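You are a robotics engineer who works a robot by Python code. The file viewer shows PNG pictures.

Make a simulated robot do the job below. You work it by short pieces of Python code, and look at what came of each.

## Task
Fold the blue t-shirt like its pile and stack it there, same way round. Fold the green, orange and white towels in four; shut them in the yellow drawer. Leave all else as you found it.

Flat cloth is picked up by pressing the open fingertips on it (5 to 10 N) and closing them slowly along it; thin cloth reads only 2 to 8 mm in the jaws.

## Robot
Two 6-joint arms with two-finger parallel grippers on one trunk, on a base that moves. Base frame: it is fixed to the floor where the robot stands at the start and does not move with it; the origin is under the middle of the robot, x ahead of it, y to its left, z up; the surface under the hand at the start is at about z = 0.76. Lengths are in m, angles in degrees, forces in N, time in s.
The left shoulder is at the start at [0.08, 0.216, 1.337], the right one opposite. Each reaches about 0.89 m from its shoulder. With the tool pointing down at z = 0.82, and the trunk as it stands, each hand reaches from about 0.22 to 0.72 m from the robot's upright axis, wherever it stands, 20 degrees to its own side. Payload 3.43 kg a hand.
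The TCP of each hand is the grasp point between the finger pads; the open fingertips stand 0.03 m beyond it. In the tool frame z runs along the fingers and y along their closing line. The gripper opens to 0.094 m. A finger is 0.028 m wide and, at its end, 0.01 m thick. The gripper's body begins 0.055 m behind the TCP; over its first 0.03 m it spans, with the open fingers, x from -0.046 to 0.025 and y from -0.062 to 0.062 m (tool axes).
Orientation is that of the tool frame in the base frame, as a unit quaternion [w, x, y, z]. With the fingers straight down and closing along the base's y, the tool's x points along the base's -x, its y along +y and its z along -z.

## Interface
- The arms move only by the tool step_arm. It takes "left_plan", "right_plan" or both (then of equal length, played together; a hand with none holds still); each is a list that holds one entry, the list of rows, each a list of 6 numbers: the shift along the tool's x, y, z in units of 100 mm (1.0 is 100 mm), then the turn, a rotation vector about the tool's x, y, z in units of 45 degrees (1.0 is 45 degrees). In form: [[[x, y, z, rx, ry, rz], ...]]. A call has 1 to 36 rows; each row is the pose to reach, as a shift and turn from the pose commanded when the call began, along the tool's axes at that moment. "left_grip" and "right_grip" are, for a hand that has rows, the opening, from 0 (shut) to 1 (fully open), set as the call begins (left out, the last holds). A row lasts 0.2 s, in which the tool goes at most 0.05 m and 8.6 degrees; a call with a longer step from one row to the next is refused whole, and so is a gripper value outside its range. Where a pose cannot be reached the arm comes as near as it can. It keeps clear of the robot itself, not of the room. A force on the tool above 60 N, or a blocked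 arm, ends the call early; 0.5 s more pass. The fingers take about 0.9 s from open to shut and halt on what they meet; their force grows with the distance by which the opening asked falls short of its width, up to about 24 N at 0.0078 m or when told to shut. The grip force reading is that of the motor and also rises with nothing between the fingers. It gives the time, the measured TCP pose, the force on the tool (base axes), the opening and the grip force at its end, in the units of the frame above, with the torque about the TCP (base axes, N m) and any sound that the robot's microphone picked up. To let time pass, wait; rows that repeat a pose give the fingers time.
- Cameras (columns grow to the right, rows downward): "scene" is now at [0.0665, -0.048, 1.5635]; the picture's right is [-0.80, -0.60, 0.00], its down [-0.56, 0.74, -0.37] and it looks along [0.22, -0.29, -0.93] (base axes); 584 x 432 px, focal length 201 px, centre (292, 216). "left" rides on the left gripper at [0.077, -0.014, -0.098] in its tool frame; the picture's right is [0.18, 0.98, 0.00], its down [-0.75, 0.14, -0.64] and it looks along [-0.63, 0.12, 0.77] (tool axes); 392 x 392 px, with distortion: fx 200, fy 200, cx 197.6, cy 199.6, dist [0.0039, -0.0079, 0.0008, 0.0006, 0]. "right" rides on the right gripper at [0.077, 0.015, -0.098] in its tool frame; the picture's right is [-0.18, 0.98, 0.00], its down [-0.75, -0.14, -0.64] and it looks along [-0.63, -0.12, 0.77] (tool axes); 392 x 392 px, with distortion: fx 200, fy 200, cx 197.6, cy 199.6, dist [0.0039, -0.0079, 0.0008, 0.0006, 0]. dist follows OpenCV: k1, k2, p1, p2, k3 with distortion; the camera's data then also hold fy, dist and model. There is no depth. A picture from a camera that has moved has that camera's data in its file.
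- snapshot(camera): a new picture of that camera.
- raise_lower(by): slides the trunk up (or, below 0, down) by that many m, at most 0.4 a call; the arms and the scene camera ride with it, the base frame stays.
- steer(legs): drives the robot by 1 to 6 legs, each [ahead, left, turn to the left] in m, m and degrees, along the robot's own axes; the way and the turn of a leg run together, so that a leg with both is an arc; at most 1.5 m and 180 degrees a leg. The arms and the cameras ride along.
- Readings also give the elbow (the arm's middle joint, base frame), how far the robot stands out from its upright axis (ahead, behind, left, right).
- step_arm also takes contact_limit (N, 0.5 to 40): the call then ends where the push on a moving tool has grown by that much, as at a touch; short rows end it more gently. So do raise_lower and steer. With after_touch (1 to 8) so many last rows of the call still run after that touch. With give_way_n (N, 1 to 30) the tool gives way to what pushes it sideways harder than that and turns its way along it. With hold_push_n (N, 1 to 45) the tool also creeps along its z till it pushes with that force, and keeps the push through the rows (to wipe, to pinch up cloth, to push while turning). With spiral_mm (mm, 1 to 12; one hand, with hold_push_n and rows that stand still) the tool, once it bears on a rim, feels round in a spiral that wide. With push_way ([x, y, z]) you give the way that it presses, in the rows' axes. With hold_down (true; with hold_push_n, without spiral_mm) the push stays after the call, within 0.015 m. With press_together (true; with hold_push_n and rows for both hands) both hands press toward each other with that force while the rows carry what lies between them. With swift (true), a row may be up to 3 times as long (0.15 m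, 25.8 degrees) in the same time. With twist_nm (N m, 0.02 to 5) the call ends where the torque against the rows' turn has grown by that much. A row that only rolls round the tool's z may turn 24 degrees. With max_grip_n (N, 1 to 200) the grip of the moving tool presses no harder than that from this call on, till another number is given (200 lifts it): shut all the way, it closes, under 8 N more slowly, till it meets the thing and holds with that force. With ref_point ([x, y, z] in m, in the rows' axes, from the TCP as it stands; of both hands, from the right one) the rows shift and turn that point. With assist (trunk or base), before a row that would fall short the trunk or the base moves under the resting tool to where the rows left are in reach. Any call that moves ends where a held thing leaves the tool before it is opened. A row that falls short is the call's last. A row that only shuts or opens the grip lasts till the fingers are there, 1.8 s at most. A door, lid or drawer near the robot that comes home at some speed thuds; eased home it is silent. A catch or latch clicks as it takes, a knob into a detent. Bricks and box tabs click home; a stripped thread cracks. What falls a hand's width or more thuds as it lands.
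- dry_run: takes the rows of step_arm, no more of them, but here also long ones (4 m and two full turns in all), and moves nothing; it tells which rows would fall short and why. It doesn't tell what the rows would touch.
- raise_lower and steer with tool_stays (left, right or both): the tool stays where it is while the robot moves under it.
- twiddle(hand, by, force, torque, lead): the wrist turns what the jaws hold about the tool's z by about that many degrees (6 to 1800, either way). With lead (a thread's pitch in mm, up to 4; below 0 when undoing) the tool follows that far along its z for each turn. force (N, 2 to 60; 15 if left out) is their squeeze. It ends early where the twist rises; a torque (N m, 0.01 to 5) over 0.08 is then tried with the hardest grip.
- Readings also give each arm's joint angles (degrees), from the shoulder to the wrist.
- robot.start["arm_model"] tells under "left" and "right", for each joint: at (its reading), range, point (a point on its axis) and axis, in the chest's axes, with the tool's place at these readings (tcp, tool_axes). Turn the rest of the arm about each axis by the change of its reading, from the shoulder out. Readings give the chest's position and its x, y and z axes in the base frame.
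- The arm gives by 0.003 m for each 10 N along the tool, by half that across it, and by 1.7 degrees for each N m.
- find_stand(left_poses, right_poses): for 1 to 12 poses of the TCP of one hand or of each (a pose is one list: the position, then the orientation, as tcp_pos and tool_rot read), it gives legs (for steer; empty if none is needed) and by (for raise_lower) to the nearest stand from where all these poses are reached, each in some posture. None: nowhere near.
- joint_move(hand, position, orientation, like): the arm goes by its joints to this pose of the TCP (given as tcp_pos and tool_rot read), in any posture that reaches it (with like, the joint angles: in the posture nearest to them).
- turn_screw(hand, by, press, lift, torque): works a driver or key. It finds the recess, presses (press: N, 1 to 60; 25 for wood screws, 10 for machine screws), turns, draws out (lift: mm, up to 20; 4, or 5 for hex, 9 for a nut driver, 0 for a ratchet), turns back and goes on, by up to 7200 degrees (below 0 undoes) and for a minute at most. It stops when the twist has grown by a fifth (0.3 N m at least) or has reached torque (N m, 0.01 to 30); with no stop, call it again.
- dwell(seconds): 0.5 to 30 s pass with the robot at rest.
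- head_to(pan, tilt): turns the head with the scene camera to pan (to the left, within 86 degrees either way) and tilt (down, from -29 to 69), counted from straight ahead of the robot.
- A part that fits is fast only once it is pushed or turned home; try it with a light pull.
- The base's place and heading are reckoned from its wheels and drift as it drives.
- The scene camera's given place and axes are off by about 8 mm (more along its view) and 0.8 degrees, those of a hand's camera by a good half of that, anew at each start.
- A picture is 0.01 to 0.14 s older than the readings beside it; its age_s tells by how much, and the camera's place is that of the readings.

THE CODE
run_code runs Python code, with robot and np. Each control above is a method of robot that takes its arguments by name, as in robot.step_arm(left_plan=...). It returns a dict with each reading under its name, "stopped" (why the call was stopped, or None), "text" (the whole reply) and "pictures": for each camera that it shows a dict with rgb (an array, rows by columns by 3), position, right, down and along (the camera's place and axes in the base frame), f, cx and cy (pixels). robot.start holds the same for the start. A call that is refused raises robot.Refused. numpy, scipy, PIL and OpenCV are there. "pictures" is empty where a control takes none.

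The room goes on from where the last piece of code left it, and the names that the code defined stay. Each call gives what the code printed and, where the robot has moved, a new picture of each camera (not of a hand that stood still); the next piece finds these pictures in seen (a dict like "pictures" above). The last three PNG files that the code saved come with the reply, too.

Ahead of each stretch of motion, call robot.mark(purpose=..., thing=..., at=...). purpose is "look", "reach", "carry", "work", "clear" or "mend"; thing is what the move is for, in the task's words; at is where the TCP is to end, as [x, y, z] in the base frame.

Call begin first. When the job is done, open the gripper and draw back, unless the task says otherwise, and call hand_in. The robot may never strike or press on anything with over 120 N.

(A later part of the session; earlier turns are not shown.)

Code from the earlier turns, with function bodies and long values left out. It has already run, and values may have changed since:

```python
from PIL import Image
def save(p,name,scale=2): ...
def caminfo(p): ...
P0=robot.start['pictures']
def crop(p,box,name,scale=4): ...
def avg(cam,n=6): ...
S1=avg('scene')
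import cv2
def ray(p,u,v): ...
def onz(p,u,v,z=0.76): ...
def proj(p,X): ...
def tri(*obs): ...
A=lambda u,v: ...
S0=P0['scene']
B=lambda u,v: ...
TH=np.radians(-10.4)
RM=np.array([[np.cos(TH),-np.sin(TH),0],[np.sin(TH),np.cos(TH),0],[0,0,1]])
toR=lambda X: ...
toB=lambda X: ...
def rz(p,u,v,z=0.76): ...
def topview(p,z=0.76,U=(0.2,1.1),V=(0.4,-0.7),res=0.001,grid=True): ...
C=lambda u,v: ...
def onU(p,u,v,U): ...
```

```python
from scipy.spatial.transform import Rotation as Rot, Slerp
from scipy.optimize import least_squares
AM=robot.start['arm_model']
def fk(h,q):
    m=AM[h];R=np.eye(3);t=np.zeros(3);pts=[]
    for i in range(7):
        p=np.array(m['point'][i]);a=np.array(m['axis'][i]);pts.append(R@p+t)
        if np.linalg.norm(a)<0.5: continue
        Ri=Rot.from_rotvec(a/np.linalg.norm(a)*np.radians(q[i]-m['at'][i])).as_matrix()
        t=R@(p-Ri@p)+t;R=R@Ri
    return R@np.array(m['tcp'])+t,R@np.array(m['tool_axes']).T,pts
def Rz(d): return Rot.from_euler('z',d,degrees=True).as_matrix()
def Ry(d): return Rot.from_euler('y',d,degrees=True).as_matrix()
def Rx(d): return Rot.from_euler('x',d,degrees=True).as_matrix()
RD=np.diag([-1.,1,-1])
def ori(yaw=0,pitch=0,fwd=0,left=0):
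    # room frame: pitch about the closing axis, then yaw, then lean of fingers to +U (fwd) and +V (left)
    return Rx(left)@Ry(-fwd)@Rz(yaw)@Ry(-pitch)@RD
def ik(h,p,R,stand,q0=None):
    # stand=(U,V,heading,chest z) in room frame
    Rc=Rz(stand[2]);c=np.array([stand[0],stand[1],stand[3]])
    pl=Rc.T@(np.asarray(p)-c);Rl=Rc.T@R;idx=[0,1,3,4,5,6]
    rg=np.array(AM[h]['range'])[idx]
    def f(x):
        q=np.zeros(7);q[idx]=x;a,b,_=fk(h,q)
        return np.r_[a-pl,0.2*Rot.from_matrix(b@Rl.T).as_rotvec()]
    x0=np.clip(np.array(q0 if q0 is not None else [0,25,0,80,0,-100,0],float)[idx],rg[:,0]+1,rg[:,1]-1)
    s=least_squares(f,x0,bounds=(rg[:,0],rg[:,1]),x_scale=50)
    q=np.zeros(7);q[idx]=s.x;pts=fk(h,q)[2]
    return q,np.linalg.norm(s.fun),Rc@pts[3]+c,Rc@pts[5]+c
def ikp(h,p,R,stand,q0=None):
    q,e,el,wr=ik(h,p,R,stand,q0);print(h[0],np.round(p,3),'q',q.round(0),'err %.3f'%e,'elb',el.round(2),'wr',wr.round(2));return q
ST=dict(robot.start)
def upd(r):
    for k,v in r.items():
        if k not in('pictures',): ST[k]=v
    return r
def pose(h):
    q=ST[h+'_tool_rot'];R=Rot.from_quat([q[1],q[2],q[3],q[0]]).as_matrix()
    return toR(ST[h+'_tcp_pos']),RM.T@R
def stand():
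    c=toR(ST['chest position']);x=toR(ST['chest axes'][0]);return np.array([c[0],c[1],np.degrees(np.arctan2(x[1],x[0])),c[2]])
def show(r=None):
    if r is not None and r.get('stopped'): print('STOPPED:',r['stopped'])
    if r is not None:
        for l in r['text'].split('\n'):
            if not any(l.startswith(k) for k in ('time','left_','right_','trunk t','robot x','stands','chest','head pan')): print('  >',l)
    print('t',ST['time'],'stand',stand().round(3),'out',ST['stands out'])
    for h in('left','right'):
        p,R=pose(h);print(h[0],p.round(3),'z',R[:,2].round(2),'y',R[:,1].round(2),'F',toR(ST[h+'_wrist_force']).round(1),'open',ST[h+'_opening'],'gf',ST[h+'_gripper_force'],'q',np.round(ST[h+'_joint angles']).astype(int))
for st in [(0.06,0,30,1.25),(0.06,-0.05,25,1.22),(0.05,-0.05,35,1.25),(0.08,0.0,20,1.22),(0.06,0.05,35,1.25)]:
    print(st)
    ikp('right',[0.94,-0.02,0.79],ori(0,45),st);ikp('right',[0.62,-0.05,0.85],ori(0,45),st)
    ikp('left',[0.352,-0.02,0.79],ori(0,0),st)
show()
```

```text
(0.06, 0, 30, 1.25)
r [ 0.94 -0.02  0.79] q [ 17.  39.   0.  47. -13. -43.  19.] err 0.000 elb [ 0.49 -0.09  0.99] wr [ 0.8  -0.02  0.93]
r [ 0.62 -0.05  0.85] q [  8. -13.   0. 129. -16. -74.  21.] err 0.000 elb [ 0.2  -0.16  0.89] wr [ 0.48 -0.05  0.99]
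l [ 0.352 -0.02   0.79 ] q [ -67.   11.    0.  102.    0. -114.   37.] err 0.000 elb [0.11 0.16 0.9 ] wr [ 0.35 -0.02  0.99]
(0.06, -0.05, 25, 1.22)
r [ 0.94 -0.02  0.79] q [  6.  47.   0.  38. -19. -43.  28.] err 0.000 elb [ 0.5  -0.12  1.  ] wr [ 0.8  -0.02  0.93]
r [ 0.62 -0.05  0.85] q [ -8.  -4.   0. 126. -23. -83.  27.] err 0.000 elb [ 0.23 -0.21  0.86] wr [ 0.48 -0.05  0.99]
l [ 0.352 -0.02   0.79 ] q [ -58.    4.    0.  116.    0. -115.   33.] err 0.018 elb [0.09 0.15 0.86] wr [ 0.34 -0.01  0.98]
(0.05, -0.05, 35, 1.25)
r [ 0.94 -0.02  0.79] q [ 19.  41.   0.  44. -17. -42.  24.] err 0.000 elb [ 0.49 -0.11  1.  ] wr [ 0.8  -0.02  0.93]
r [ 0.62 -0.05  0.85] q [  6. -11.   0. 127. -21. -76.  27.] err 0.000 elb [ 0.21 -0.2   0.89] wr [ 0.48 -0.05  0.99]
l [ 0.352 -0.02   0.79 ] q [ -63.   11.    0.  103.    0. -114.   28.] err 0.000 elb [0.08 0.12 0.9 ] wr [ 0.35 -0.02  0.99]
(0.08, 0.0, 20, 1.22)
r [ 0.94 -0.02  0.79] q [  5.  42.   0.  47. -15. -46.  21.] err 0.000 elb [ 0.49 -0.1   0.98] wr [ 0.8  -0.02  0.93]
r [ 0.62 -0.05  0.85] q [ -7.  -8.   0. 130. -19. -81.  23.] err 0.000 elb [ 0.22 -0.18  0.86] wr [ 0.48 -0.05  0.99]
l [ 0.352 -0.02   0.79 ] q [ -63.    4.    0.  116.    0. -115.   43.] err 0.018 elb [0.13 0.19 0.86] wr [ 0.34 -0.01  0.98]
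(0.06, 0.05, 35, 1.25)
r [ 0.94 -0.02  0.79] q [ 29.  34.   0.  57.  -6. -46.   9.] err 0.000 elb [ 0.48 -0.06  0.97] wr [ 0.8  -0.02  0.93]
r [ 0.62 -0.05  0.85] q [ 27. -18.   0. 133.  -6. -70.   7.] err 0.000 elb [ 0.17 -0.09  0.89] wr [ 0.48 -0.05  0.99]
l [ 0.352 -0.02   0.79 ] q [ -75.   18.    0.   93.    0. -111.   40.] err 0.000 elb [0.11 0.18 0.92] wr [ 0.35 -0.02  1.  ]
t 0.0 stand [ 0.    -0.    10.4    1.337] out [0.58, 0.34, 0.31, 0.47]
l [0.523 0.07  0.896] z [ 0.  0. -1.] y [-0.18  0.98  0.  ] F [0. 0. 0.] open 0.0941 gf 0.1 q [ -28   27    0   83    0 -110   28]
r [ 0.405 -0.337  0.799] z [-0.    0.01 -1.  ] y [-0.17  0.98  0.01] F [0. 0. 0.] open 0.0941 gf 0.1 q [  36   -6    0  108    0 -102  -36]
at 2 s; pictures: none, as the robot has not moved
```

```python
def chain(h,p,R,st,q0=None):
    q,e,el,wr=ik(h,p,R,st,q0);Rc=Rz(st[2]);sh=Rc@np.array([0.08,0.216 if h=='left' else -0.216,0])+np.array([st[0],st[1],st[3]])
    return q,e,np.vstack([np.linspace(sh,el,10),np.linspace(el,wr,10),np.linspace(wr,p,8)])
def gap(a,b): return np.linalg.norm(a[:,None]-b[None],axis=-1).min()
for st in [(0.06,0,30,1.25),(0.07,-0.08,28,1.25),(0.08,-0.12,30,1.25),(0.09,-0.15,32,1.25),(0.10,-0.12,25,1.25)]:
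    ql,e,L=chain('left',np.array([0.352,-0.02,0.79]),ori(0,0),st);print(st,'L',ql.round(0),round(e,3))
    for p in [[0.96,-0.02,0.785],[0.8,-0.05,0.83],[0.68,-0.15,0.86],[0.62,-0.28,0.95]]:
        q,e,Rr=chain('right',np.array(p),ori(0,45),st);print('   ',p,q.round(0),round(e,3),'gap',gap(L,Rr).round(3),'elb',Rr[9].round(2))
print('hang')
for cz in (1.35,1.5):
  for z in (1.25,1.1,0.95):
    for fw in (0,25):
        st=(-0.22,-0.23,0,cz);print(cz,z,fw)
        ikp('left',[0.26,0.07,z],ori(-90,0,fw),st,[0,25,0,80,0,-100,-90]);ikp('right',[0.26,-0.535,z],ori(-90,45,fw),st,[0,25,0,80,0,-100,90])
print('lay')
for st in [(0.05,-0.23,0,1.3),(0.05,-0.23,0,1.25)]:
    ikp('left',[0.68,0.07,0.795],ori(-90,0),st,[0,25,0,80,0,-100,-90]);ikp('right',[0.68,-0.535,0.795],ori(-90,45),st,[0,25,0,80,0,-100,90])
```

```text
(0.06, 0, 30, 1.25) L [ -67.   11.    0.  102.    0. -114.   37.] 0.0
    [0.96, -0.02, 0.785] [ 18.  46.   0.  33. -15. -36.  21.] 0.0 gap 0.153 elb [ 0.52 -0.09  1.03]
    [0.8, -0.05, 0.83] [ 17.  13.   0.  96. -10. -65.  14.] 0.0 gap 0.098 elb [ 0.35 -0.12  0.91]
    [0.68, -0.15, 0.86] [ 31.  -6.   0. 124.   0. -74.  -1.] 0.0 gap 0.129 elb [ 0.24 -0.15  0.89]
    [0.62, -0.28, 0.95] [ 59.  -1.   0. 138.  20. -96. -19.] 0.0 gap 0.167 elb [ 0.26 -0.16  0.89]
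(0.07, -0.08, 28, 1.25) L [ -56.    2.    0.  113.    0. -115.   28.] 0.003
    [0.96, -0.02, 0.785] [  8.  56.   0.  12. -30. -28.  41.] 0.006 gap 0.218 elb [ 0.54 -0.12  1.08]
    [0.8, -0.05, 0.83] [  4.  16.   0.  91. -18. -66.  25.] 0.0 gap 0.152 elb [ 0.37 -0.18  0.91]
    [0.68, -0.15, 0.86] [ 12.  -5.   0. 123. -11. -75.  14.] 0.0 gap 0.177 elb [ 0.25 -0.23  0.89]
    [0.62, -0.28, 0.95] [ 39.  -6.   0. 144.   8. -93.  -8.] 0.0 gap 0.231 elb [ 0.24 -0.23  0.89]
(0.08, -0.12, 30, 1.25) L [ -52.   -1.    0.  117.    0. -115.   22.] 0.004
    [0.96, -0.02, 0.785] [  6.  56.   0.  12. -34. -30.  47.] 0.005 gap 0.237 elb [ 0.55 -0.14  1.08]
    [0.8, -0.05, 0.83] [  1.  17.   0.  91. -21. -68.  29.] 0.0 gap 0.173 elb [ 0.38 -0.2   0.91]
    [0.68, -0.15, 0.86] [  7.  -5.   0. 124. -16. -76.  20.] 0.0 gap 0.193 elb [ 0.26 -0.26  0.89]
    [0.62, -0.28, 0.95] [ 33. -10.   0. 147.   2. -92.  -2.] 0.0 gap 0.253 elb [ 0.23 -0.27  0.89]
(0.09, -0.15, 32, 1.25) L [ -49.   -3.    0.  119.    0. -115.   17.] 0.004
    [0.96, -0.02, 0.785] [  6.  56.   0.  12. -36. -32.  51.] 0.002 gap 0.251 elb [ 0.56 -0.15  1.08]
    [0.8, -0.05, 0.83] [ -0.  17.   0.  91. -24. -69.  33.] 0.0 gap 0.189 elb [ 0.39 -0.22  0.91]
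    [0.68, -0.15, 0.86] [  4.  -6.   0. 124. -20. -78.  25.] 0.0 gap 0.203 elb [ 0.27 -0.29  0.89]
    [0.62, -0.28, 0.95] [ 29. -11.   0. 147.  -2. -91.   2.] 0.012 gap 0.267 elb [ 0.24 -0.29  0.89]
(0.1, -0.12, 25, 1.25) L [ -51.   -7.    0.  123.    0. -115.   26.] 0.005
    [0.96, -0.02, 0.785] [ -0.  56.   0.  12. -35. -31.  49.] 0.005 gap 0.246 elb [ 0.55 -0.14  1.08]
    [0.8, -0.05, 0.83] [ -6.  17.   0.  91. -23. -68.  31.] 0.0 gap 0.183 elb [ 0.38 -0.21  0.91]
    [0.68, -0.15, 0.86] [ -1.  -5.   0. 124. -18. -77.  23.] 0.0 gap 0.2 elb [ 0.27 -0.28  0.89]
    [0.62, -0.28, 0.95] [ 25. -10.   0. 147.  -0. -92.   0.] 0.005 gap 0.263 elb [ 0.23 -0.28  0.89]
hang
1.35 1.25 0
l [0.26 0.07 1.25] q [  12.   21.    0.  139.   -0. -115. -102.] err 0.183 elb [0.02 0.02 1.02] wr [0.16 0.05 1.31]
r [ 0.26  -0.535  1.25 ] q [ -12.   32.    0.  125.  -79. -115.   33.] err 0.071 elb [ 0.08 -0.4   1.06] wr [ 0.24 -0.37  1.34]
1.35 1.25 25
l [0.26 0.07 1.25] q [  18.   22.    0.  145.   16. -115.  -95.] err 0.109 elb [0.02 0.04 1.03] wr [0.12 0.07 1.33]
r [ 0.26  -0.535  1.25 ] q [ -11.   29.    0.  134.  -68. -115.   53.] err 0.036 elb [ 0.07 -0.4   1.05] wr [ 0.19 -0.38  1.35]
1.35 1.1 0
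l [0.26 0.07 1.1 ] q [  12.   11.    0.  130.   -0. -115. -102.] err 0.109 elb [-0.03  0.01  1.  ] wr [0.19 0.05 1.23]
r [ 0.26  -0.535  1.1  ] q [  -9.   16.    0.  120.  -61. -115.   57.] err 0.041 elb [-0.01 -0.43  1.01] wr [ 0.24 -0.39  1.21]
1.35 1.1 25
l [0.26 0.07 1.1 ] q [  15.   11.    0.  137.    8. -115. -100.] err 0.036 elb [-0.04  0.01  1.  ] wr [0.15 0.07 1.25]
r [ 0.26  -0.535  1.1  ] q [  -9.   13.    0.  129.  -54. -113.   74.] err 0.000 elb [-0.02 -0.43  1.01] wr [ 0.2  -0.39  1.23]
1.35 0.95 0
l [0.26 0.07 0.95] q [  12.   10.    0.  112.   -0. -115. -102.] err 0.030 elb [-0.04  0.01  1.  ] wr [0.24 0.07 1.14]
r [ 0.26  -0.535  0.95 ] q [  -8.   10.    0.  104.  -49. -112.   78.] err 0.000 elb [-0.04 -0.43  1.  ] wr [ 0.26 -0.39  1.09]
1.35 0.95 25
l [0.26 0.07 0.95] q [  15.    1.    0.  123.    6. -100. -103.] err 0.000 elb [-0.1  -0.    0.99] wr [0.17 0.07 1.14]
r [ 0.26  -0.535  0.95 ] q [ -9.   0.   0. 114. -49. -95.  97.] err 0.000 elb [-0.1  -0.44  0.99] wr [ 0.2  -0.39  1.08]
1.5 1.25 0
l [0.26 0.07 1.25] q [  12.   11.    0.  130.   -0. -115. -102.] err 0.109 elb [-0.03  0.01  1.15] wr [0.19 0.05 1.38]
r [ 0.26  -0.535  1.25 ] q [  -9.   16.    0.  120.  -61. -115.   57.] err 0.041 elb [-0.01 -0.43  1.16] wr [ 0.24 -0.39  1.36]
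1.5 1.25 25
l [0.26 0.07 1.25] q [  15.   11.    0.  137.    8. -115. -100.] err 0.036 elb [-0.04  0.01  1.15] wr [0.15 0.07 1.4 ]
r [ 0.26  -0.535  1.25 ] q [  -9.   13.    0.  129.  -54. -113.   74.] err 0.000 elb [-0.02 -0.43  1.16] wr [ 0.2  -0.39  1.38]
1.5 1.1 0
l [0.26 0.07 1.1 ] q [  12.   10.    0.  112.   -0. -115. -102.] err 0.030 elb [-0.04  0.01  1.15] wr [0.24 0.07 1.29]
r [ 0.26  -0.535  1.1  ] q [  -8.   10.    0.  104.  -49. -112.   78.] err 0.000 elb [-0.04 -0.43  1.15] wr [ 0.26 -0.39  1.24]
1.5 1.1 25
l [0.26 0.07 1.1 ] q [  15.    1.    0.  123.    6. -100. -103.] err 0.000 elb [-0.1  -0.    1.14] wr [0.17 0.07 1.29]
r [ 0.26  -0.535  1.1  ] q [ -9.   0.   0. 114. -49. -95.  97.] err 0.000 elb [-0.1  -0.44  1.14] wr [ 0.2  -0.39  1.23]
1.5 0.95 0
l [0.26 0.07 0.95] q [  12.    8.    0.   90.   -0.  -98. -102.] err 0.000 elb [-0.05  0.    1.15] wr [0.26 0.07 1.16]
r [ 0.26  -0.535  0.95 ] q [ -8.   8.   0.  79. -45. -94.  97.] err 0.000 elb [-0.05 -0.43  1.15] wr [ 0.26 -0.39  1.1 ]
1.5 0.95 25
l [0.26 0.07 0.95] q [  15.   -5.    0.  102.    7.  -72. -106.] err 0.000 elb [-0.14 -0.01  1.14] wr [0.17 0.07 1.14]
r [ 0.26  -0.535  0.95 ] q [ -9.  -1.   0.  88. -50. -77. 117.] err 0.000 elb [-0.11 -0.44  1.14] wr [ 0.2  -0.39  1.08]
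lay
l [0.68  0.07  0.795] q [  9.  35.   0.  57.  -0. -92. -99.] err 0.000 elb [0.36 0.02 1.02] wr [0.68 0.07 1.  ]
r [ 0.68  -0.535  0.795] q [ -6.  37.   0.  43. -45. -87. 101.] err 0.000 elb [ 0.38 -0.42  1.03] wr [ 0.68 -0.39  0.94]
l [0.68  0.07  0.795] q [   9.   35.    0.   66.   -0. -101.  -99.] err 0.000 elb [0.36 0.02 0.97] wr [0.68 0.07 1.  ]
r [ 0.68  -0.535  0.795] q [ -6.  34.   0.  57. -45. -95.  93.] err 0.000 elb [ 0.36 -0.42  0.97] wr [ 0.68 -0.39  0.94]
at 2 s; pictures: none, as the robot has not moved
```

```python
from scipy.interpolate import PchipInterpolator
def mkrows(paths,v=0.04,w=7.5,hold=0,nmin=1,ease=True):
    # paths: {hand:[(p,R),...]} equal numbers of waypoints, room frame
    hs=list(paths);W={h:[pose(h)]+[(np.asarray(p,float),R) for p,R in paths[h]] for h in hs}
    for h in hs:
        for i in range(1,len(W[h])):
            if W[h][i][1] is None: W[h][i]=(W[h][i][0],W[h][i-1][1])
    n=len(W[hs[0]])
    d=[max(max(np.linalg.norm(W[h][i+1][0]-W[h][i][0])/v,np.degrees(Rot.from_matrix(W[h][i][1].T@W[h][i+1][1]).magnitude())/w,1e-3) for h in hs) for i in range(n-1)]
    s=np.r_[0,np.cumsum(d)]
    N=max(nmin,int(np.ceil(s[-1]))+(1 if ease and s[-1]>2 else 0))
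    while True:
        wt=np.ones(N)
        if ease and N>3: wt[0]=wt[-1]=0.5
        t=np.minimum(np.cumsum(wt)/wt.sum()*s[-1],s[-1]);out={};ok=True
        for h in hs:
            Pp=PchipInterpolator(s,np.array([x[0] for x in W[h]]))(t);Rr=Slerp(s,Rot.from_matrix(np.array([x[1] for x in W[h]])))(t)
            p0,R0=W[h][0]
            if np.linalg.norm(np.diff(np.vstack([p0,Pp]),axis=0),axis=1).max()>0.049: ok=False
            rv=(Rot.from_matrix(R0).inv()*Rr).as_rotvec()
            if np.degrees(np.linalg.norm(np.diff(np.vstack([np.zeros(3),rv]),axis=0),axis=1)).max()>8.4: ok=False
            rows=np.c_[(Pp-p0)@R0/0.1,np.degrees(rv)/45].tolist();out[h]=rows+[rows[-1]]*hold
        if ok: return out
        N+=1
def last(r):
    global LP
    if r.get('pictures'): LP.update(r['pictures'])
LP={}
def go(left=None,right=None,lg=None,rg=None,v=0.04,w=7.5,hold=0,nmin=1,dry=False,quiet=False,ease=True,**kw):
    paths={h:x for h,x in(('left',left),('right',right)) if x is not None}
    rows=mkrows(paths,v,w,hold,nmin,ease);N=len(next(iter(rows.values())))
    if dry:
        r=robot.dry_run(**{h+'_plan':[rows[h][:36]] for h in rows});print(N,'rows',r['text']);return r
    assert N<=36,N
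    a={h+'_plan':[rows[h]] for h in rows}
    if lg is not None:a['left_grip']=lg
    if rg is not None:a['right_grip']=rg
    r=upd(robot.step_arm(**a,**kw));last(r)
    if not quiet or r.get('stopped'): show(r)
    return r
def leg_to(U,V,hd):
    s=stand();d=Rz(-s[2])@np.array([U-s[0],V-s[1],0]);a=np.radians(hd-s[2])
    if abs(a)>1e-3:  # arc compensation
        M=np.array([[np.sin(a),-(1-np.cos(a))],[1-np.cos(a),np.sin(a)]])/a;d=np.linalg.solve(M,d[:2])
    return [float(d[0]),float(d[1]),float(hd-s[2])]
def drive(U,V,hd,**kw):
    r=upd(robot.steer(legs=[leg_to(U,V,hd)],**kw));last(r);show(r);return r
def trunk(z,**kw):
    r=upd(robot.raise_lower(by=float(z-stand()[3]),**kw));last(r);show(r);return r
def pre(p,R,st):
    # where a pose must be now so that it is (p,R) once the robot stands at st
    s=stand();Q=Rz(s[2]-st[2]);return Q@(np.asarray(p,float)-[st[0],st[1],st[3]])+[s[0],s[1],s[3]],Q@R
def mark(purpose,thing,p): robot.mark(purpose=purpose,thing=thing,at=[float(x) for x in toB(p)])
st1=(0.09,-0.09,30,1.255)
L=pre([0.352,-0.02,0.85],ori(0,0),st1);Rr=pre([0.69,-0.12,0.86],ori(0,45),st1)
print(L[0],Rr[0])
go(left=[L],right=[Rr],dry=True)
mark('reach','blue t-shirt',[0.96,-0.02,0.79])
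go(left=[L],right=[Rr],lg=0.6,rg=0.6)
drive(*st1[:3]);trunk(st1[3])
r=upd(robot.head_to(pan=-30,tilt=45))
```

```text
[ 0.2706 -0.022   0.9318] [ 0.5555 -0.2296  0.9418]
9 rows left hand would fall short: row 3, 4, 5, 6, 7, 8, 9 (row 3: joint 5 at its end (1 is at the shoulder); short by 0.017 m and 2.0 degrees; the last pose is in reach with the trunk moved by 0.1 m; with assist the robot looks for a place from which the rows are in reach)
  > left hand out of reach, approached as far as the arm can: row 3 (row 3: joint 5 at its end (1 is at the shoulder); short by 0.017 m and 2.0 degrees)
  > left joints allow a turn about the tool's z of: [190.0, -140.0]
  > right joints allow a turn about the tool's z of: [190.0, -150.0]
t 2.8 stand [ 0.    -0.    10.4    1.337] out [0.52, 0.34, 0.31, 0.43]
l [0.461 0.047 0.904] z [-0.  0. -1.] y [-0.06  1.    0.  ] F [-0.1 -0.   0.3] open 0.056 gf 0.0 q [ -34   19    0   96    0 -115   26]
r [ 0.451 -0.303  0.844] z [ 0.24 -0.04 -0.97] y [-0.02  1.   -0.04] F [-0.2 -0.4  0.6] open 0.056 gf 0.1 q [ 29  -8   0 117   3 -95 -20]
t 4.9 stand [ 0.093 -0.091 30.528  1.337] out [0.52, 0.38, 0.38, 0.43]
l [0.508 0.112 0.904] z [ 0.  0. -1.] y [-0.39  0.92 -0.  ] F [ 0.  -2.2  0.9] open 0.056 gf 0.0 q [ -34   19    0   96    0 -115   26]
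r [ 0.621 -0.22   0.843] z [ 0.24  0.05 -0.97] y [-0.36  0.93 -0.04] F [0.7 0.2 2. ] open 0.056 gf 0.1 q [ 30  -8   0 117   3 -95 -20]
STOPPED: the force on the tool passed its limit at 74 N (the readings are from after the stop); the commanded pose is now the measured one
  > stops so far: 1, the hardest at 74 N
  > stopped: the force on the tool passed its limit at 74 N (the readings are from after the stop); the commanded pose is now the measured one
t 6.5 stand [ 0.092 -0.09  30.551  1.264] out [0.51, 0.38, 0.38, 0.43]
l [0.508 0.112 0.827] z [ 0.  0. -1.] y [-0.39  0.92 -0.  ] F [-0.2 -0.7  2.4] open 0.056 gf 0.0 q [ -34   19    0   96    0 -114   26]
r [ 0.627 -0.219  0.794] z [ 0.25  0.09 -0.96] y [-0.37  0.93 -0.  ] F [ 2.7 -0.7 10.2] open 0.0558 gf 0.1 q [ 31  -6   0 119   6 -99 -21]
at 8 s; hardest force stop 74 N; pictures: scene, right, left
```

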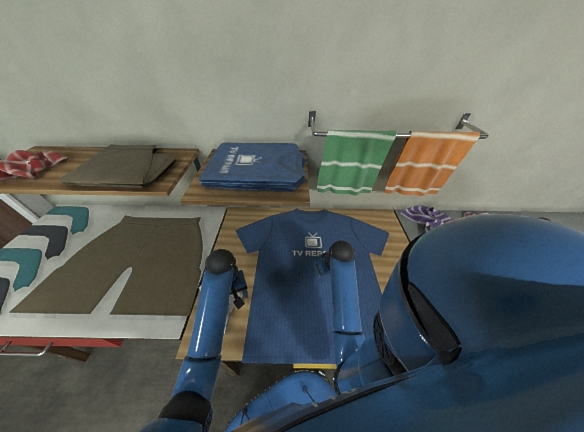

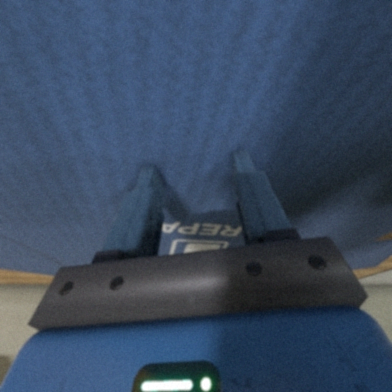

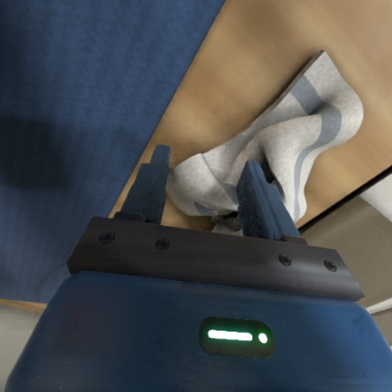

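```python
_go=go
class Halt(Exception): pass
def go(left=None,right=None,lg=None,rg=None,v=0.04,w=7.5,hold=0,nmin=1,dry=False,quiet=False,ease=True,okstop=False,**kw):
    paths={h:x for h,x in(('left',left),('right',right)) if x is not None}
    rows=mkrows(paths,v,w,hold,nmin,ease);N=len(next(iter(rows.values())))
    if N>36: raise Halt('too many rows %d'%N)
    d=robot.dry_run(**{h+'_plan':[rows[h]] for h in rows})
    if dry: print(N,'rows:',d['text']);return d
    if 'fall short' in d['text'] and 'assist' not in kw: raise Halt(d['text'])
    a={h+'_plan':[rows[h]] for h in rows}
    if lg is not None:a['left_grip']=lg
    if rg is not None:a['right_grip']=rg
    r=upd(robot.step_arm(**a,**kw));last(r)
    bad='out of reach' in r['text'] or (r.get('stopped') and not okstop)
    if not quiet or bad: show(r)
    if bad: raise Halt('move ended early')
    return r
def drive(U,V,hd,**kw):
    r=upd(robot.steer(legs=[leg_to(U,V,hd)],**kw));last(r);show(r)
    if r.get('stopped'): raise Halt('drive')
    return r
def trunk(z,**kw):
    r=upd(robot.raise_lower(by=float(z-stand()[3]),**kw));last(r);show(r)
    if r.get('stopped'): raise Halt('trunk')
    return r
S2=avg('scene');print(caminfo(S2))
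crop(S2,(170,100,340,240),'a.png',7)
crop(S2,(300,100,500,240),'b.png',6)
Image.fromarray(topview(S2)).save('c.png')
```

```text
{'position': [0.1888, -0.1092, 1.5225], 'right': [-0.1689, -0.9856, 0.0004], 'down': [-0.6964, 0.1191, -0.7077], 'along': [0.6975, -0.1198, -0.7065], 'f': 201.0, 'cx': 292.0, 'cy': 216.0, 'age_s': 0.024}
at 8 s; pictures: a.png, b.png, c.png
```

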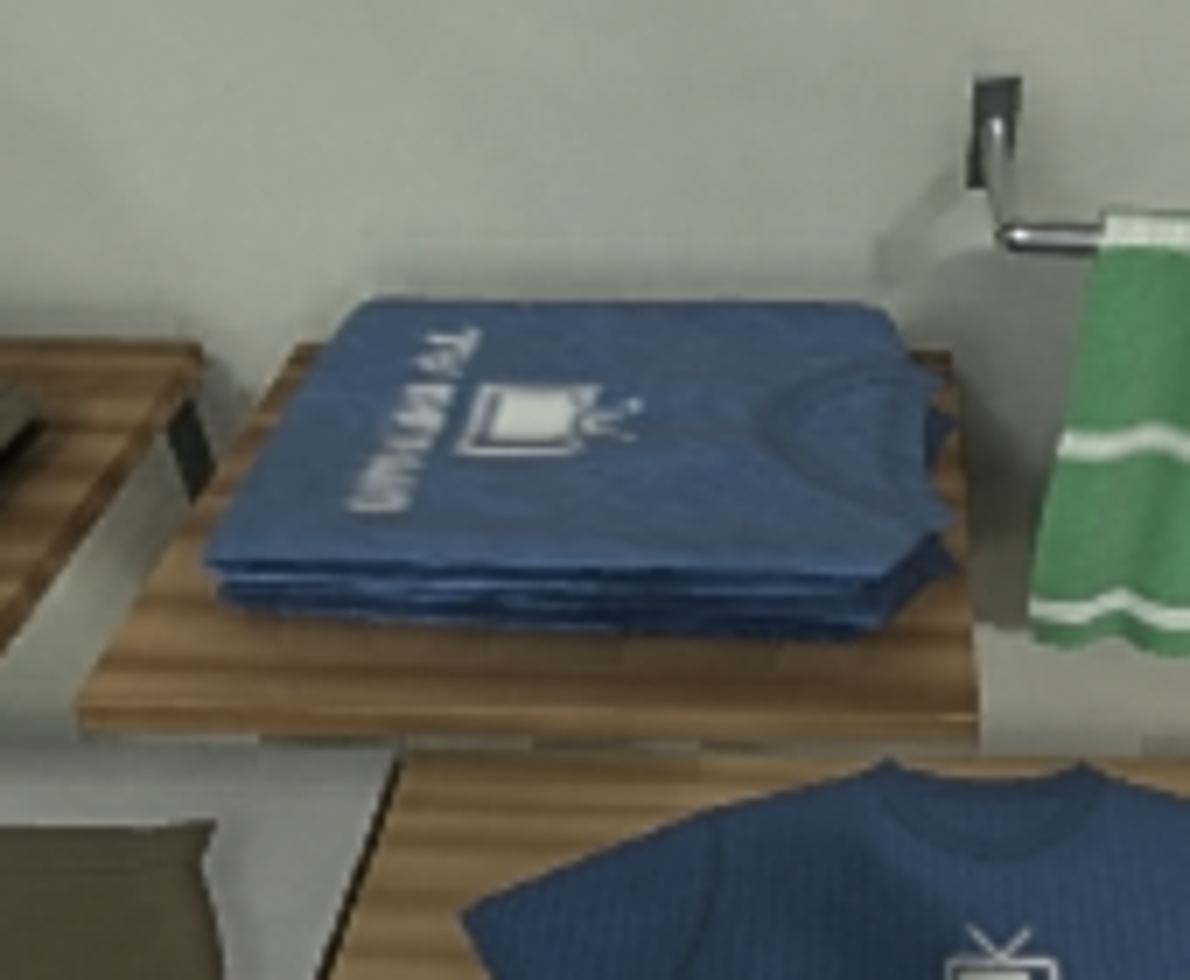

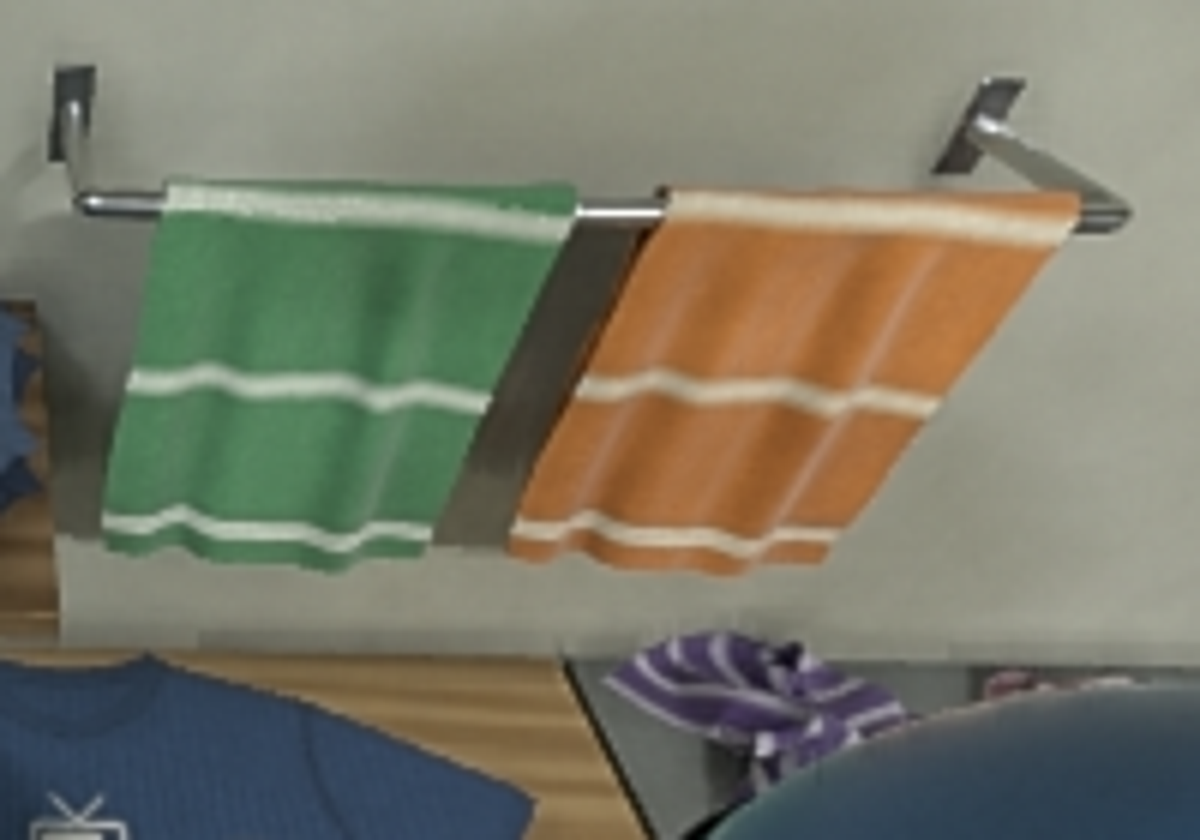

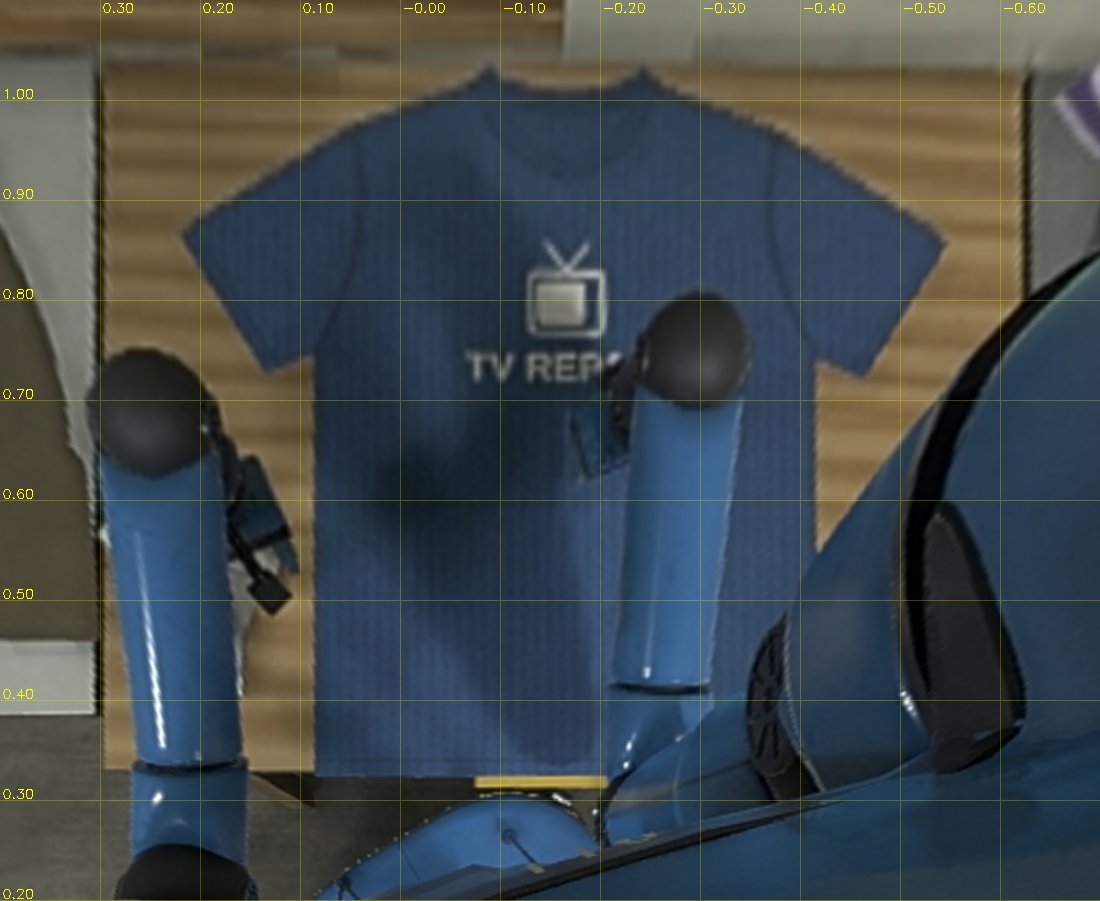

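```python
def T(name,*obs):
    X,e=tri(*obs);print(name,toR(X).round(3),e);return toR(X)
a2=lambda u,v:(170+u/7,100+v/7); b2=lambda u,v:(300+u/6,100+v/6); b1=lambda u,v:(310+u/6.5,112+v/6.5)
T('shelf FR',(S1,*B(1015,598)),(S2,*a2(978,716)))
T('shelf FL',(S1,*B(30,592)),(S2,*a2(77,706)))
T('shelf BR',(S1,*B(943,188)),(S2,*a2(950,351)))
T('shelf BL',(S1,*B(198,181)),(S2,*a2(297,344)))
T('pile fold front',(S1,*B(163,432)),(S2,*a2(205,558)))
T('pile sh front',(S1,*B(908,445)),(S2,*a2(878,572)))
T('tv corner',(S1,*B(420,311)),(S2,*a2(458,452)))
T('tv ant',(S1,*B(606,254)),(S2,*a2(634,406)))
T('rail L',(S1,*b1(135,203)),(S2,*b2(85,203)))
T('rail R',(S1,*b1(1100,213)),(S2,*b2(1125,215)))
T('plate L',(S1,*b1(110,110)),(S2,*b2(72,113)))
T('plate R',(S1,*b1(968,122)),(S2,*b2(980,125)))
for n,p,q in [('gTL',(212,181),(168,184)),('gTR',(590,187),(575,187)),('gBL',(135,521),(105,548)),('gBR',(442,527),(425,555)),('oTL',(676,190),(668,191)),('oTR',(1058,195),(1079,197)),('oBL',(520,529),(510,553)),('oBR',(824,533),(827,561))]:
    T(n,(S1,*b1(*p)),(S2,*b2(*q)))
T('sleeve R tip',(S1,*A(774,479)),(S2,*b2(536,801)))
for z in (1.10,1.11): print(z,{n:rz(S2,*a2(*p),z)[:2].round(3).tolist() for n,p in dict(ff=(205,560),fb=(365,300),sb=(882,305),sf=(878,572),c1=(938,378),c2=(952,520),t1=(450,328),t2=(380,512)).items()})
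```

```text
shelf FR [ 0.697 -0.125  1.095] [0.0001, 0.0001]
shelf FL [0.688 0.286 1.103] [0.0005, 0.0005]
shelf BR [ 1.017 -0.122  1.111] [0.0013, 0.0013]
shelf BL [1.025 0.282 1.11 ] [0.0012, 0.0012]
pile fold front [0.749 0.236 1.142] [0.0012, 0.0012]
pile sh front [ 0.73  -0.078  1.15 ] [0.001, 0.001]
tv corner [0.843 0.137 1.143] [0.0012, 0.0012]
tv ant [0.899 0.054 1.139] [0.0006, 0.0006]
rail L [ 0.869 -0.139  1.244] [0.0009, 0.0009]
rail R [ 0.834 -0.678  1.256] [0.0008, 0.0008]
plate L [ 1.009 -0.14   1.243] [0.0007, 0.0007]
plate R [ 0.953 -0.671  1.259] [0.0004, 0.0004]
gTL [ 0.891 -0.187  1.247] [0.0001, 0.0001]
gTR [ 0.857 -0.398  1.26 ] [0.0005, 0.0005]
gBL [ 0.878 -0.173  0.998] [0.0008, 0.0008]
gBR [ 0.855 -0.387  1.012] [0.0008, 0.0008]
oTL [ 0.857 -0.448  1.258] [0.0003, 0.0003]
oTR [ 0.854 -0.666  1.257] [0.0007, 0.0007]
oBL [ 0.867 -0.45   1.003] [0.0024, 0.0024]
oBR [ 0.502 -0.34   1.289] [0.0, 0.0]
sleeve R tip [ 0.882 -0.569  0.724] [0.0008, 0.0008]
1.1 {'ff': [0.809, 0.27], 'fb': [1.109, 0.264], 'sb': [1.106, -0.081], 'sf': [0.803, -0.079], 'c1': [1.007, -0.116], 'c2': [0.851, -0.118], 't1': [1.07, 0.199], 't2': [0.855, 0.19]}
1.11 {'ff': [0.795, 0.262], 'fb': [1.088, 0.256], 'sb': [1.085, -0.081], 'sf': [0.789, -0.079], 'c1': [0.988, -0.115], 'c2': [0.836, -0.117], 't1': [1.049, 0.192], 't2': [0.84, 0.184]}
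at 8 s; pictures: none, as the robot has not moved
```

```python
mark('reach','blue t-shirt',[0.955,-0.023,0.793])
go(left=[([0.49,0.085,0.84],ori(15,5)),([0.42,0.02,0.835],ori(6,12)),([0.356,-0.023,0.825],ori(0,12))],
   right=[([0.66,-0.19,0.83],ori(14,22)),([0.77,-0.10,0.83],ori(5,40)),([0.89,-0.023,0.825],ori(0,45))])
```

```text
Traceback (most recent call last):
  File "code11", line 3, in <module>
    go(left=[([0.49,0.085,0.84],ori(15,5)),([0.42,0.02,0.835],ori(6,12)),([0.356,-0.023,0.825],ori(0,12))],
    ~~^^^^^^^^^^^^^^^^^^^^^^^^^^^^^^^^^^^^^^^^^^^^^^^^^^^^^^^^^^^^^^^^^^^^^^^^^^^^^^^^^^^^^^^^^^^^^^^^^^^^^
  File "code9", line 10, in go
    if 'fall short' in d['text'] and 'assist' not in kw: raise Halt(d['text'])
                                                         ^^^^^^^^^^^^^^^^^^^^^
Halt: left hand would fall short: row 10 (row 10: the arm would meet the robot's body; short by 0.011 m and 1.0 degrees; no clear posture reaches the last pose from here; it does with the base -0.1 m ahead and 0.0 to the left; it does with the tool turned by [-14.0, 3.0, -3.0] degrees about the base axes; with assist the robot looks for a place from which the rows are in reach)
at 8 s; pictures: scene
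```

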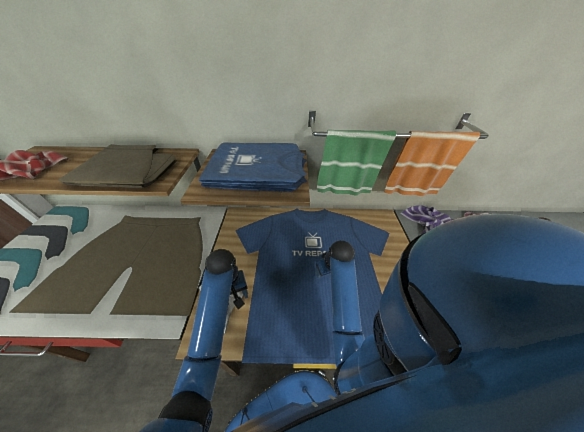

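```python
for p,R in [([0.356,-0.023,0.79],ori(0,0)),([0.356,-0.023,0.80],ori(0,3)),([0.356,-0.023,0.81],ori(0,6)),([0.356,-0.023,0.79],ori(0,6)),([0.365,-0.023,0.79],ori(0,4)),([0.365,-0.023,0.81],ori(0,6))]:
    print(p);go(left=[([0.49,0.085,0.835],ori(15,5)),([0.42,0.02,0.825],ori(6,8)),(p,R)],dry=True)
```

```text
[0.356, -0.023, 0.79]
7 rows: every row is in reach
[0.356, -0.023, 0.8]
7 rows: every row is in reach
[0.356, -0.023, 0.81]
7 rows: every row is in reach
[0.356, -0.023, 0.79]
7 rows: every row is in reach
[0.365, -0.023, 0.79]
7 rows: every row is in reach
[0.365, -0.023, 0.81]
7 rows: every row is in reach
at 8 s; pictures: scene
```

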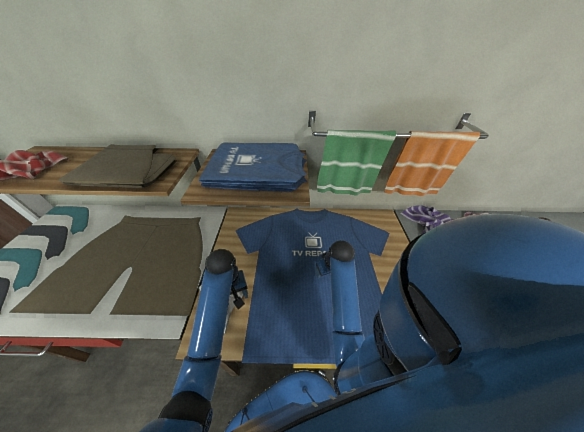

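```python
mark('reach','blue t-shirt',[0.955,-0.023,0.793])
go(left=[([0.49,0.085,0.835],ori(15,5)),([0.42,0.02,0.825],ori(6,8)),([0.357,-0.023,0.805],ori(0,4))],
   right=[([0.66,-0.19,0.83],ori(14,22)),([0.77,-0.10,0.83],ori(5,40)),([0.89,-0.023,0.825],ori(0,45))])
save(LP['right'],'a.png',2.5);save(LP['left'],'b.png',2.5)
```

```text
> left joints allow a turn about the tool's z of: [200.0, -140.0]
  > right joints allow a turn about the tool's z of: [140.0, -200.0]
  > stops so far: 1, the hardest at 74 N
t 10.4 stand [ 0.092 -0.09  30.528  1.265] out [0.77, 0.38, 0.38, 0.4]
l [ 0.358 -0.023  0.806] z [ 0.06  0.   -1.  ] y [0. 1. 0.] F [ 2.   1.1 -0.1] open 0.056 gf 0.1 q [ -59   -1    0  117   -2 -113   28]
r [ 0.889 -0.023  0.82 ] z [ 0.71 -0.   -0.71] y [-0.    1.   -0.01] F [-0.3 -0.7  0.3] open 0.0558 gf 0.1 q [  6  27   0  70 -21 -57  29]
Traceback (most recent call last):
  File "code13", line 5, in <module>
    save(LP['right'],'a.png',2.5);save(LP['left'],'b.png',2.5)
         ~~^^^^^^^^^
KeyError: 'right'
at 10 s; pictures: scene, right, left
```

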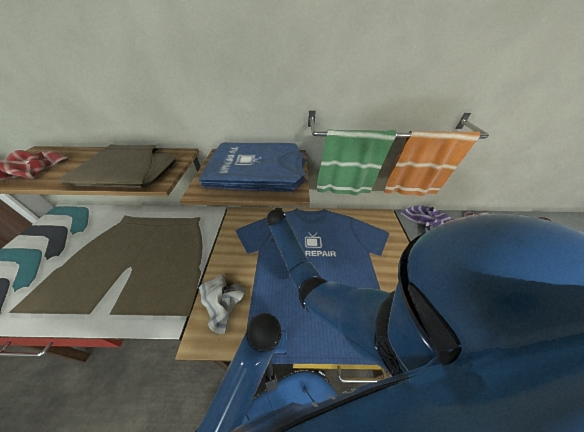

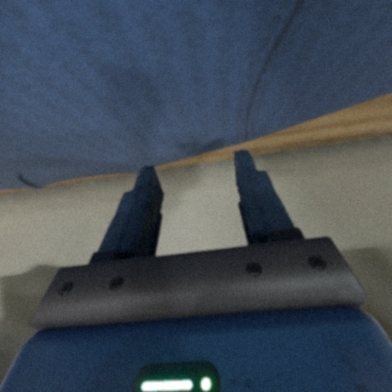

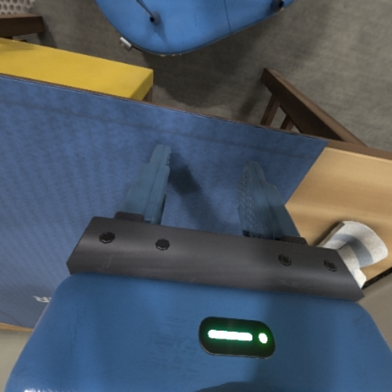

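```python
pl=seen['left'];pr=avg('right',4)
print('hem corner',rz(pl,328,138,0.762),'hem',rz(pl,150,102,0.762),rz(pl,0,73,0.762),'side',rz(pl,286,205,0.762))
print(toR(pr['position']))
for uv in [(160,166),(200,154),(235,144),(300,122),(390,92),(247,138),(270,45),(300,3),(55,184)]: print(uv,rz(pr,*uv,0.762))
save(pr,'a.png',2.5)
Image.fromarray(topview(pr,0.762,U=(0.8,1.08),V=(0.2,-0.2),res=0.0004)).save('b.png')
```

```text
hem corner [0.3231 0.0639 0.762 ] hem [ 0.3224 -0.0622  0.762 ] [ 0.3219 -0.1506  0.762 ] side [0.3919 0.0672 0.762 ]
[ 0.7648 -0.0091  0.8345]
(160, 166) [ 1.0129 -0.0819  0.762 ]
(200, 154) [ 0.9899 -0.0264  0.762 ]
(235, 144) [0.9752 0.013  0.762 ]
(300, 122) [0.9454 0.0681 0.762 ]
(390, 92) [0.9174 0.1201 0.762 ]
(247, 138) [0.9633 0.0241 0.762 ]
(270, 45) [0.8521 0.0214 0.762 ]
(300, 3) [0.8353 0.0284 0.762 ]
(55, 184) [ 1.0202 -0.2406  0.762 ]
at 10 s; pictures: a.png, b.png
```

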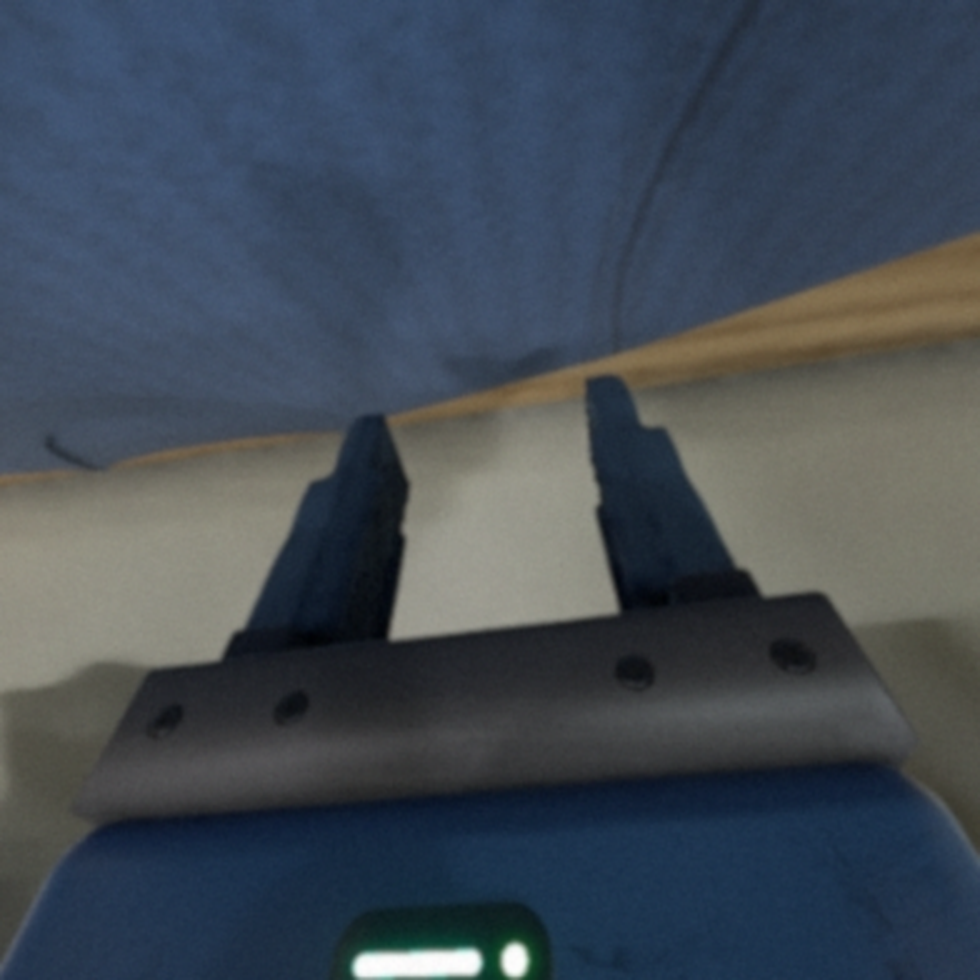

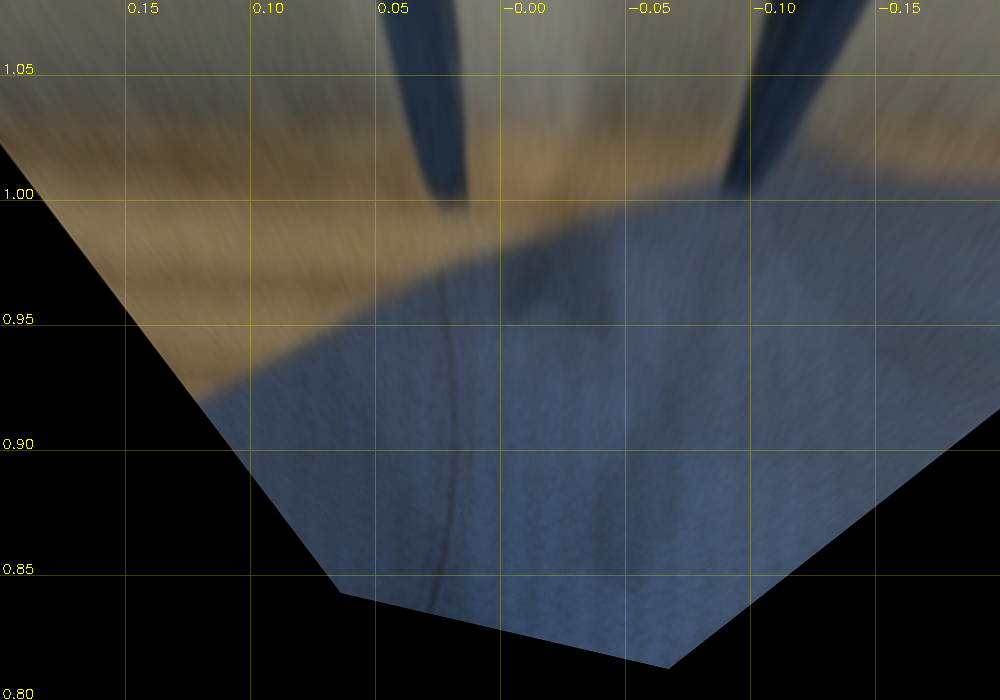

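```python
go(left=[([0.357,-0.033,0.803],ori(0,4)),([0.357,-0.042,0.797],ori(0,2))],right=[([0.93,-0.037,0.815],ori(0,45)),([0.953,-0.042,0.799],ori(0,45))])
Z6=[0,0,0,0,0,0]
def press(hs,F=7,n=4,grip=None,down=True,quiet=False,**kw):
    a={h+'_plan':[[Z6]*n] for h in hs}
    if grip is not None:
        for h in hs:a[h+'_grip']=grip
    if down: a['push_way']=(pose(hs[0])[1].T@np.array([0,0,-1.])).tolist()
    r=upd(robot.step_arm(**a,hold_push_n=F,**kw))
    if not quiet or r.get('stopped'): show(r)
    return r
press(['left'],7,5)
```

```text
Traceback (most recent call last):
  File "code15", line 2, in <module>
    go(left=[([0.357,-0.033,0.803],ori(0,4)),([0.357,-0.042,0.797],ori(0,2))],right=[([0.93,-0.037,0.815],ori(0,45)),([0.953,-0.042,0.799],ori(0,45))])
    ~~^^^^^^^^^^^^^^^^^^^^^^^^^^^^^^^^^^^^^^^^^^^^^^^^^^^^^^^^^^^^^^^^^^^^^^^^^^^^^^^^^^^^^^^^^^^^^^^^^^^^^^^^^^^^^^^^^^^^^^^^^^^^^^^^^^^^^^^^^^^^^^^^^
  File "code9", line 10, in go
    if 'fall short' in d['text'] and 'assist' not in kw: raise Halt(d['text'])
                                                         ^^^^^^^^^^^^^^^^^^^^^
Halt: left hand would fall short: row 2 (row 2: the arm would meet the robot's body; short by 0.015 m and 2.0 degrees; no clear posture reaches the last pose from here; it does with the base -0.1 m ahead and 0.0 to the left; it does with the tool turned by [-15.0, 3.0, -1.0] degrees about the base axes; with assist the robot looks for a place from which the rows are in reach)
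at 10 s; pictures: scene
```

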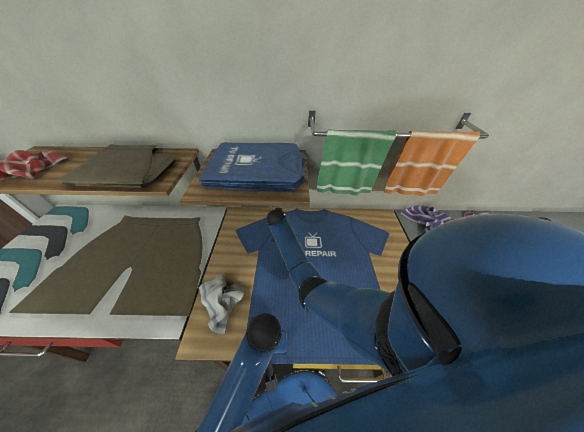

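```python
for p,R in [([0.357,-0.042,0.795],ori(0,-2)),([0.357,-0.042,0.789],ori(0,-2)),([0.362,-0.042,0.795],ori(0,-3)),([0.362,-0.04,0.79],ori(0,0)),([0.357,-0.042,0.795],ori(0,-5))]:
    print(p);go(left=[(p,R)],dry=True)
```

```text
[0.357, -0.042, 0.795]
1 rows: left hand would fall short: row 1 (row 1: the arm would meet the robot's body; short by 0.011 m and 3.0 degrees; no clear posture reaches the last pose from here; it does with the base -0.1 m ahead and 0.0 to the left; it does with the tool turned by [-15.0, 3.0, 0.0] degrees about the base axes; with assist the robot looks for a place from which the rows are in reach)
[0.357, -0.042, 0.789]
1 rows: left hand would fall short: row 1 (row 1: the arm would meet the robot's body; short by 0.011 m and 2.0 degrees; no clear posture reaches the last pose from here; it does with the base -0.1 m ahead and 0.0 to the left; it does with the tool turned by [-15.0, 3.0, 0.0] degrees about the base axes; with assist the robot looks for a place from which the rows are in reach)
[0.362, -0.042, 0.795]
1 rows: left hand would fall short: row 1 (row 1: the arm would meet the robot's body; short by 0.014 m and 4.0 degrees; no clear posture reaches the last pose from here; it does with the base -0.1 m ahead and 0.0 to the left; it does with the tool turned by [-15.0, 3.0, 1.0] degrees about the base axes; with assist the robot looks for a place from which the rows are in reach)
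[0.362, -0.04, 0.79]
1 rows: left hand would fall short: row 1 (row 1: the arm would meet the robot's body; short by 0.009 m and 1.0 degrees; the last pose is in reach with the trunk moved by 0.05 m; with assist the robot looks for a place from which the rows are in reach)
[0.357, -0.042, 0.795]
2 rows: left hand would fall short: row 2 (row 2: joint 5 at its end (1 is at the shoulder); short by 0.014 m and 5.0 degrees; no clear posture reaches the last pose from here; it does with the base -0.1 m ahead and 0.0 to the left; it does with the tool turned by [-15.0, 3.0, 1.0] degrees about the base axes; with assist the robot looks for a place from which the rows are in reach)
at 10 s; pictures: scene
```

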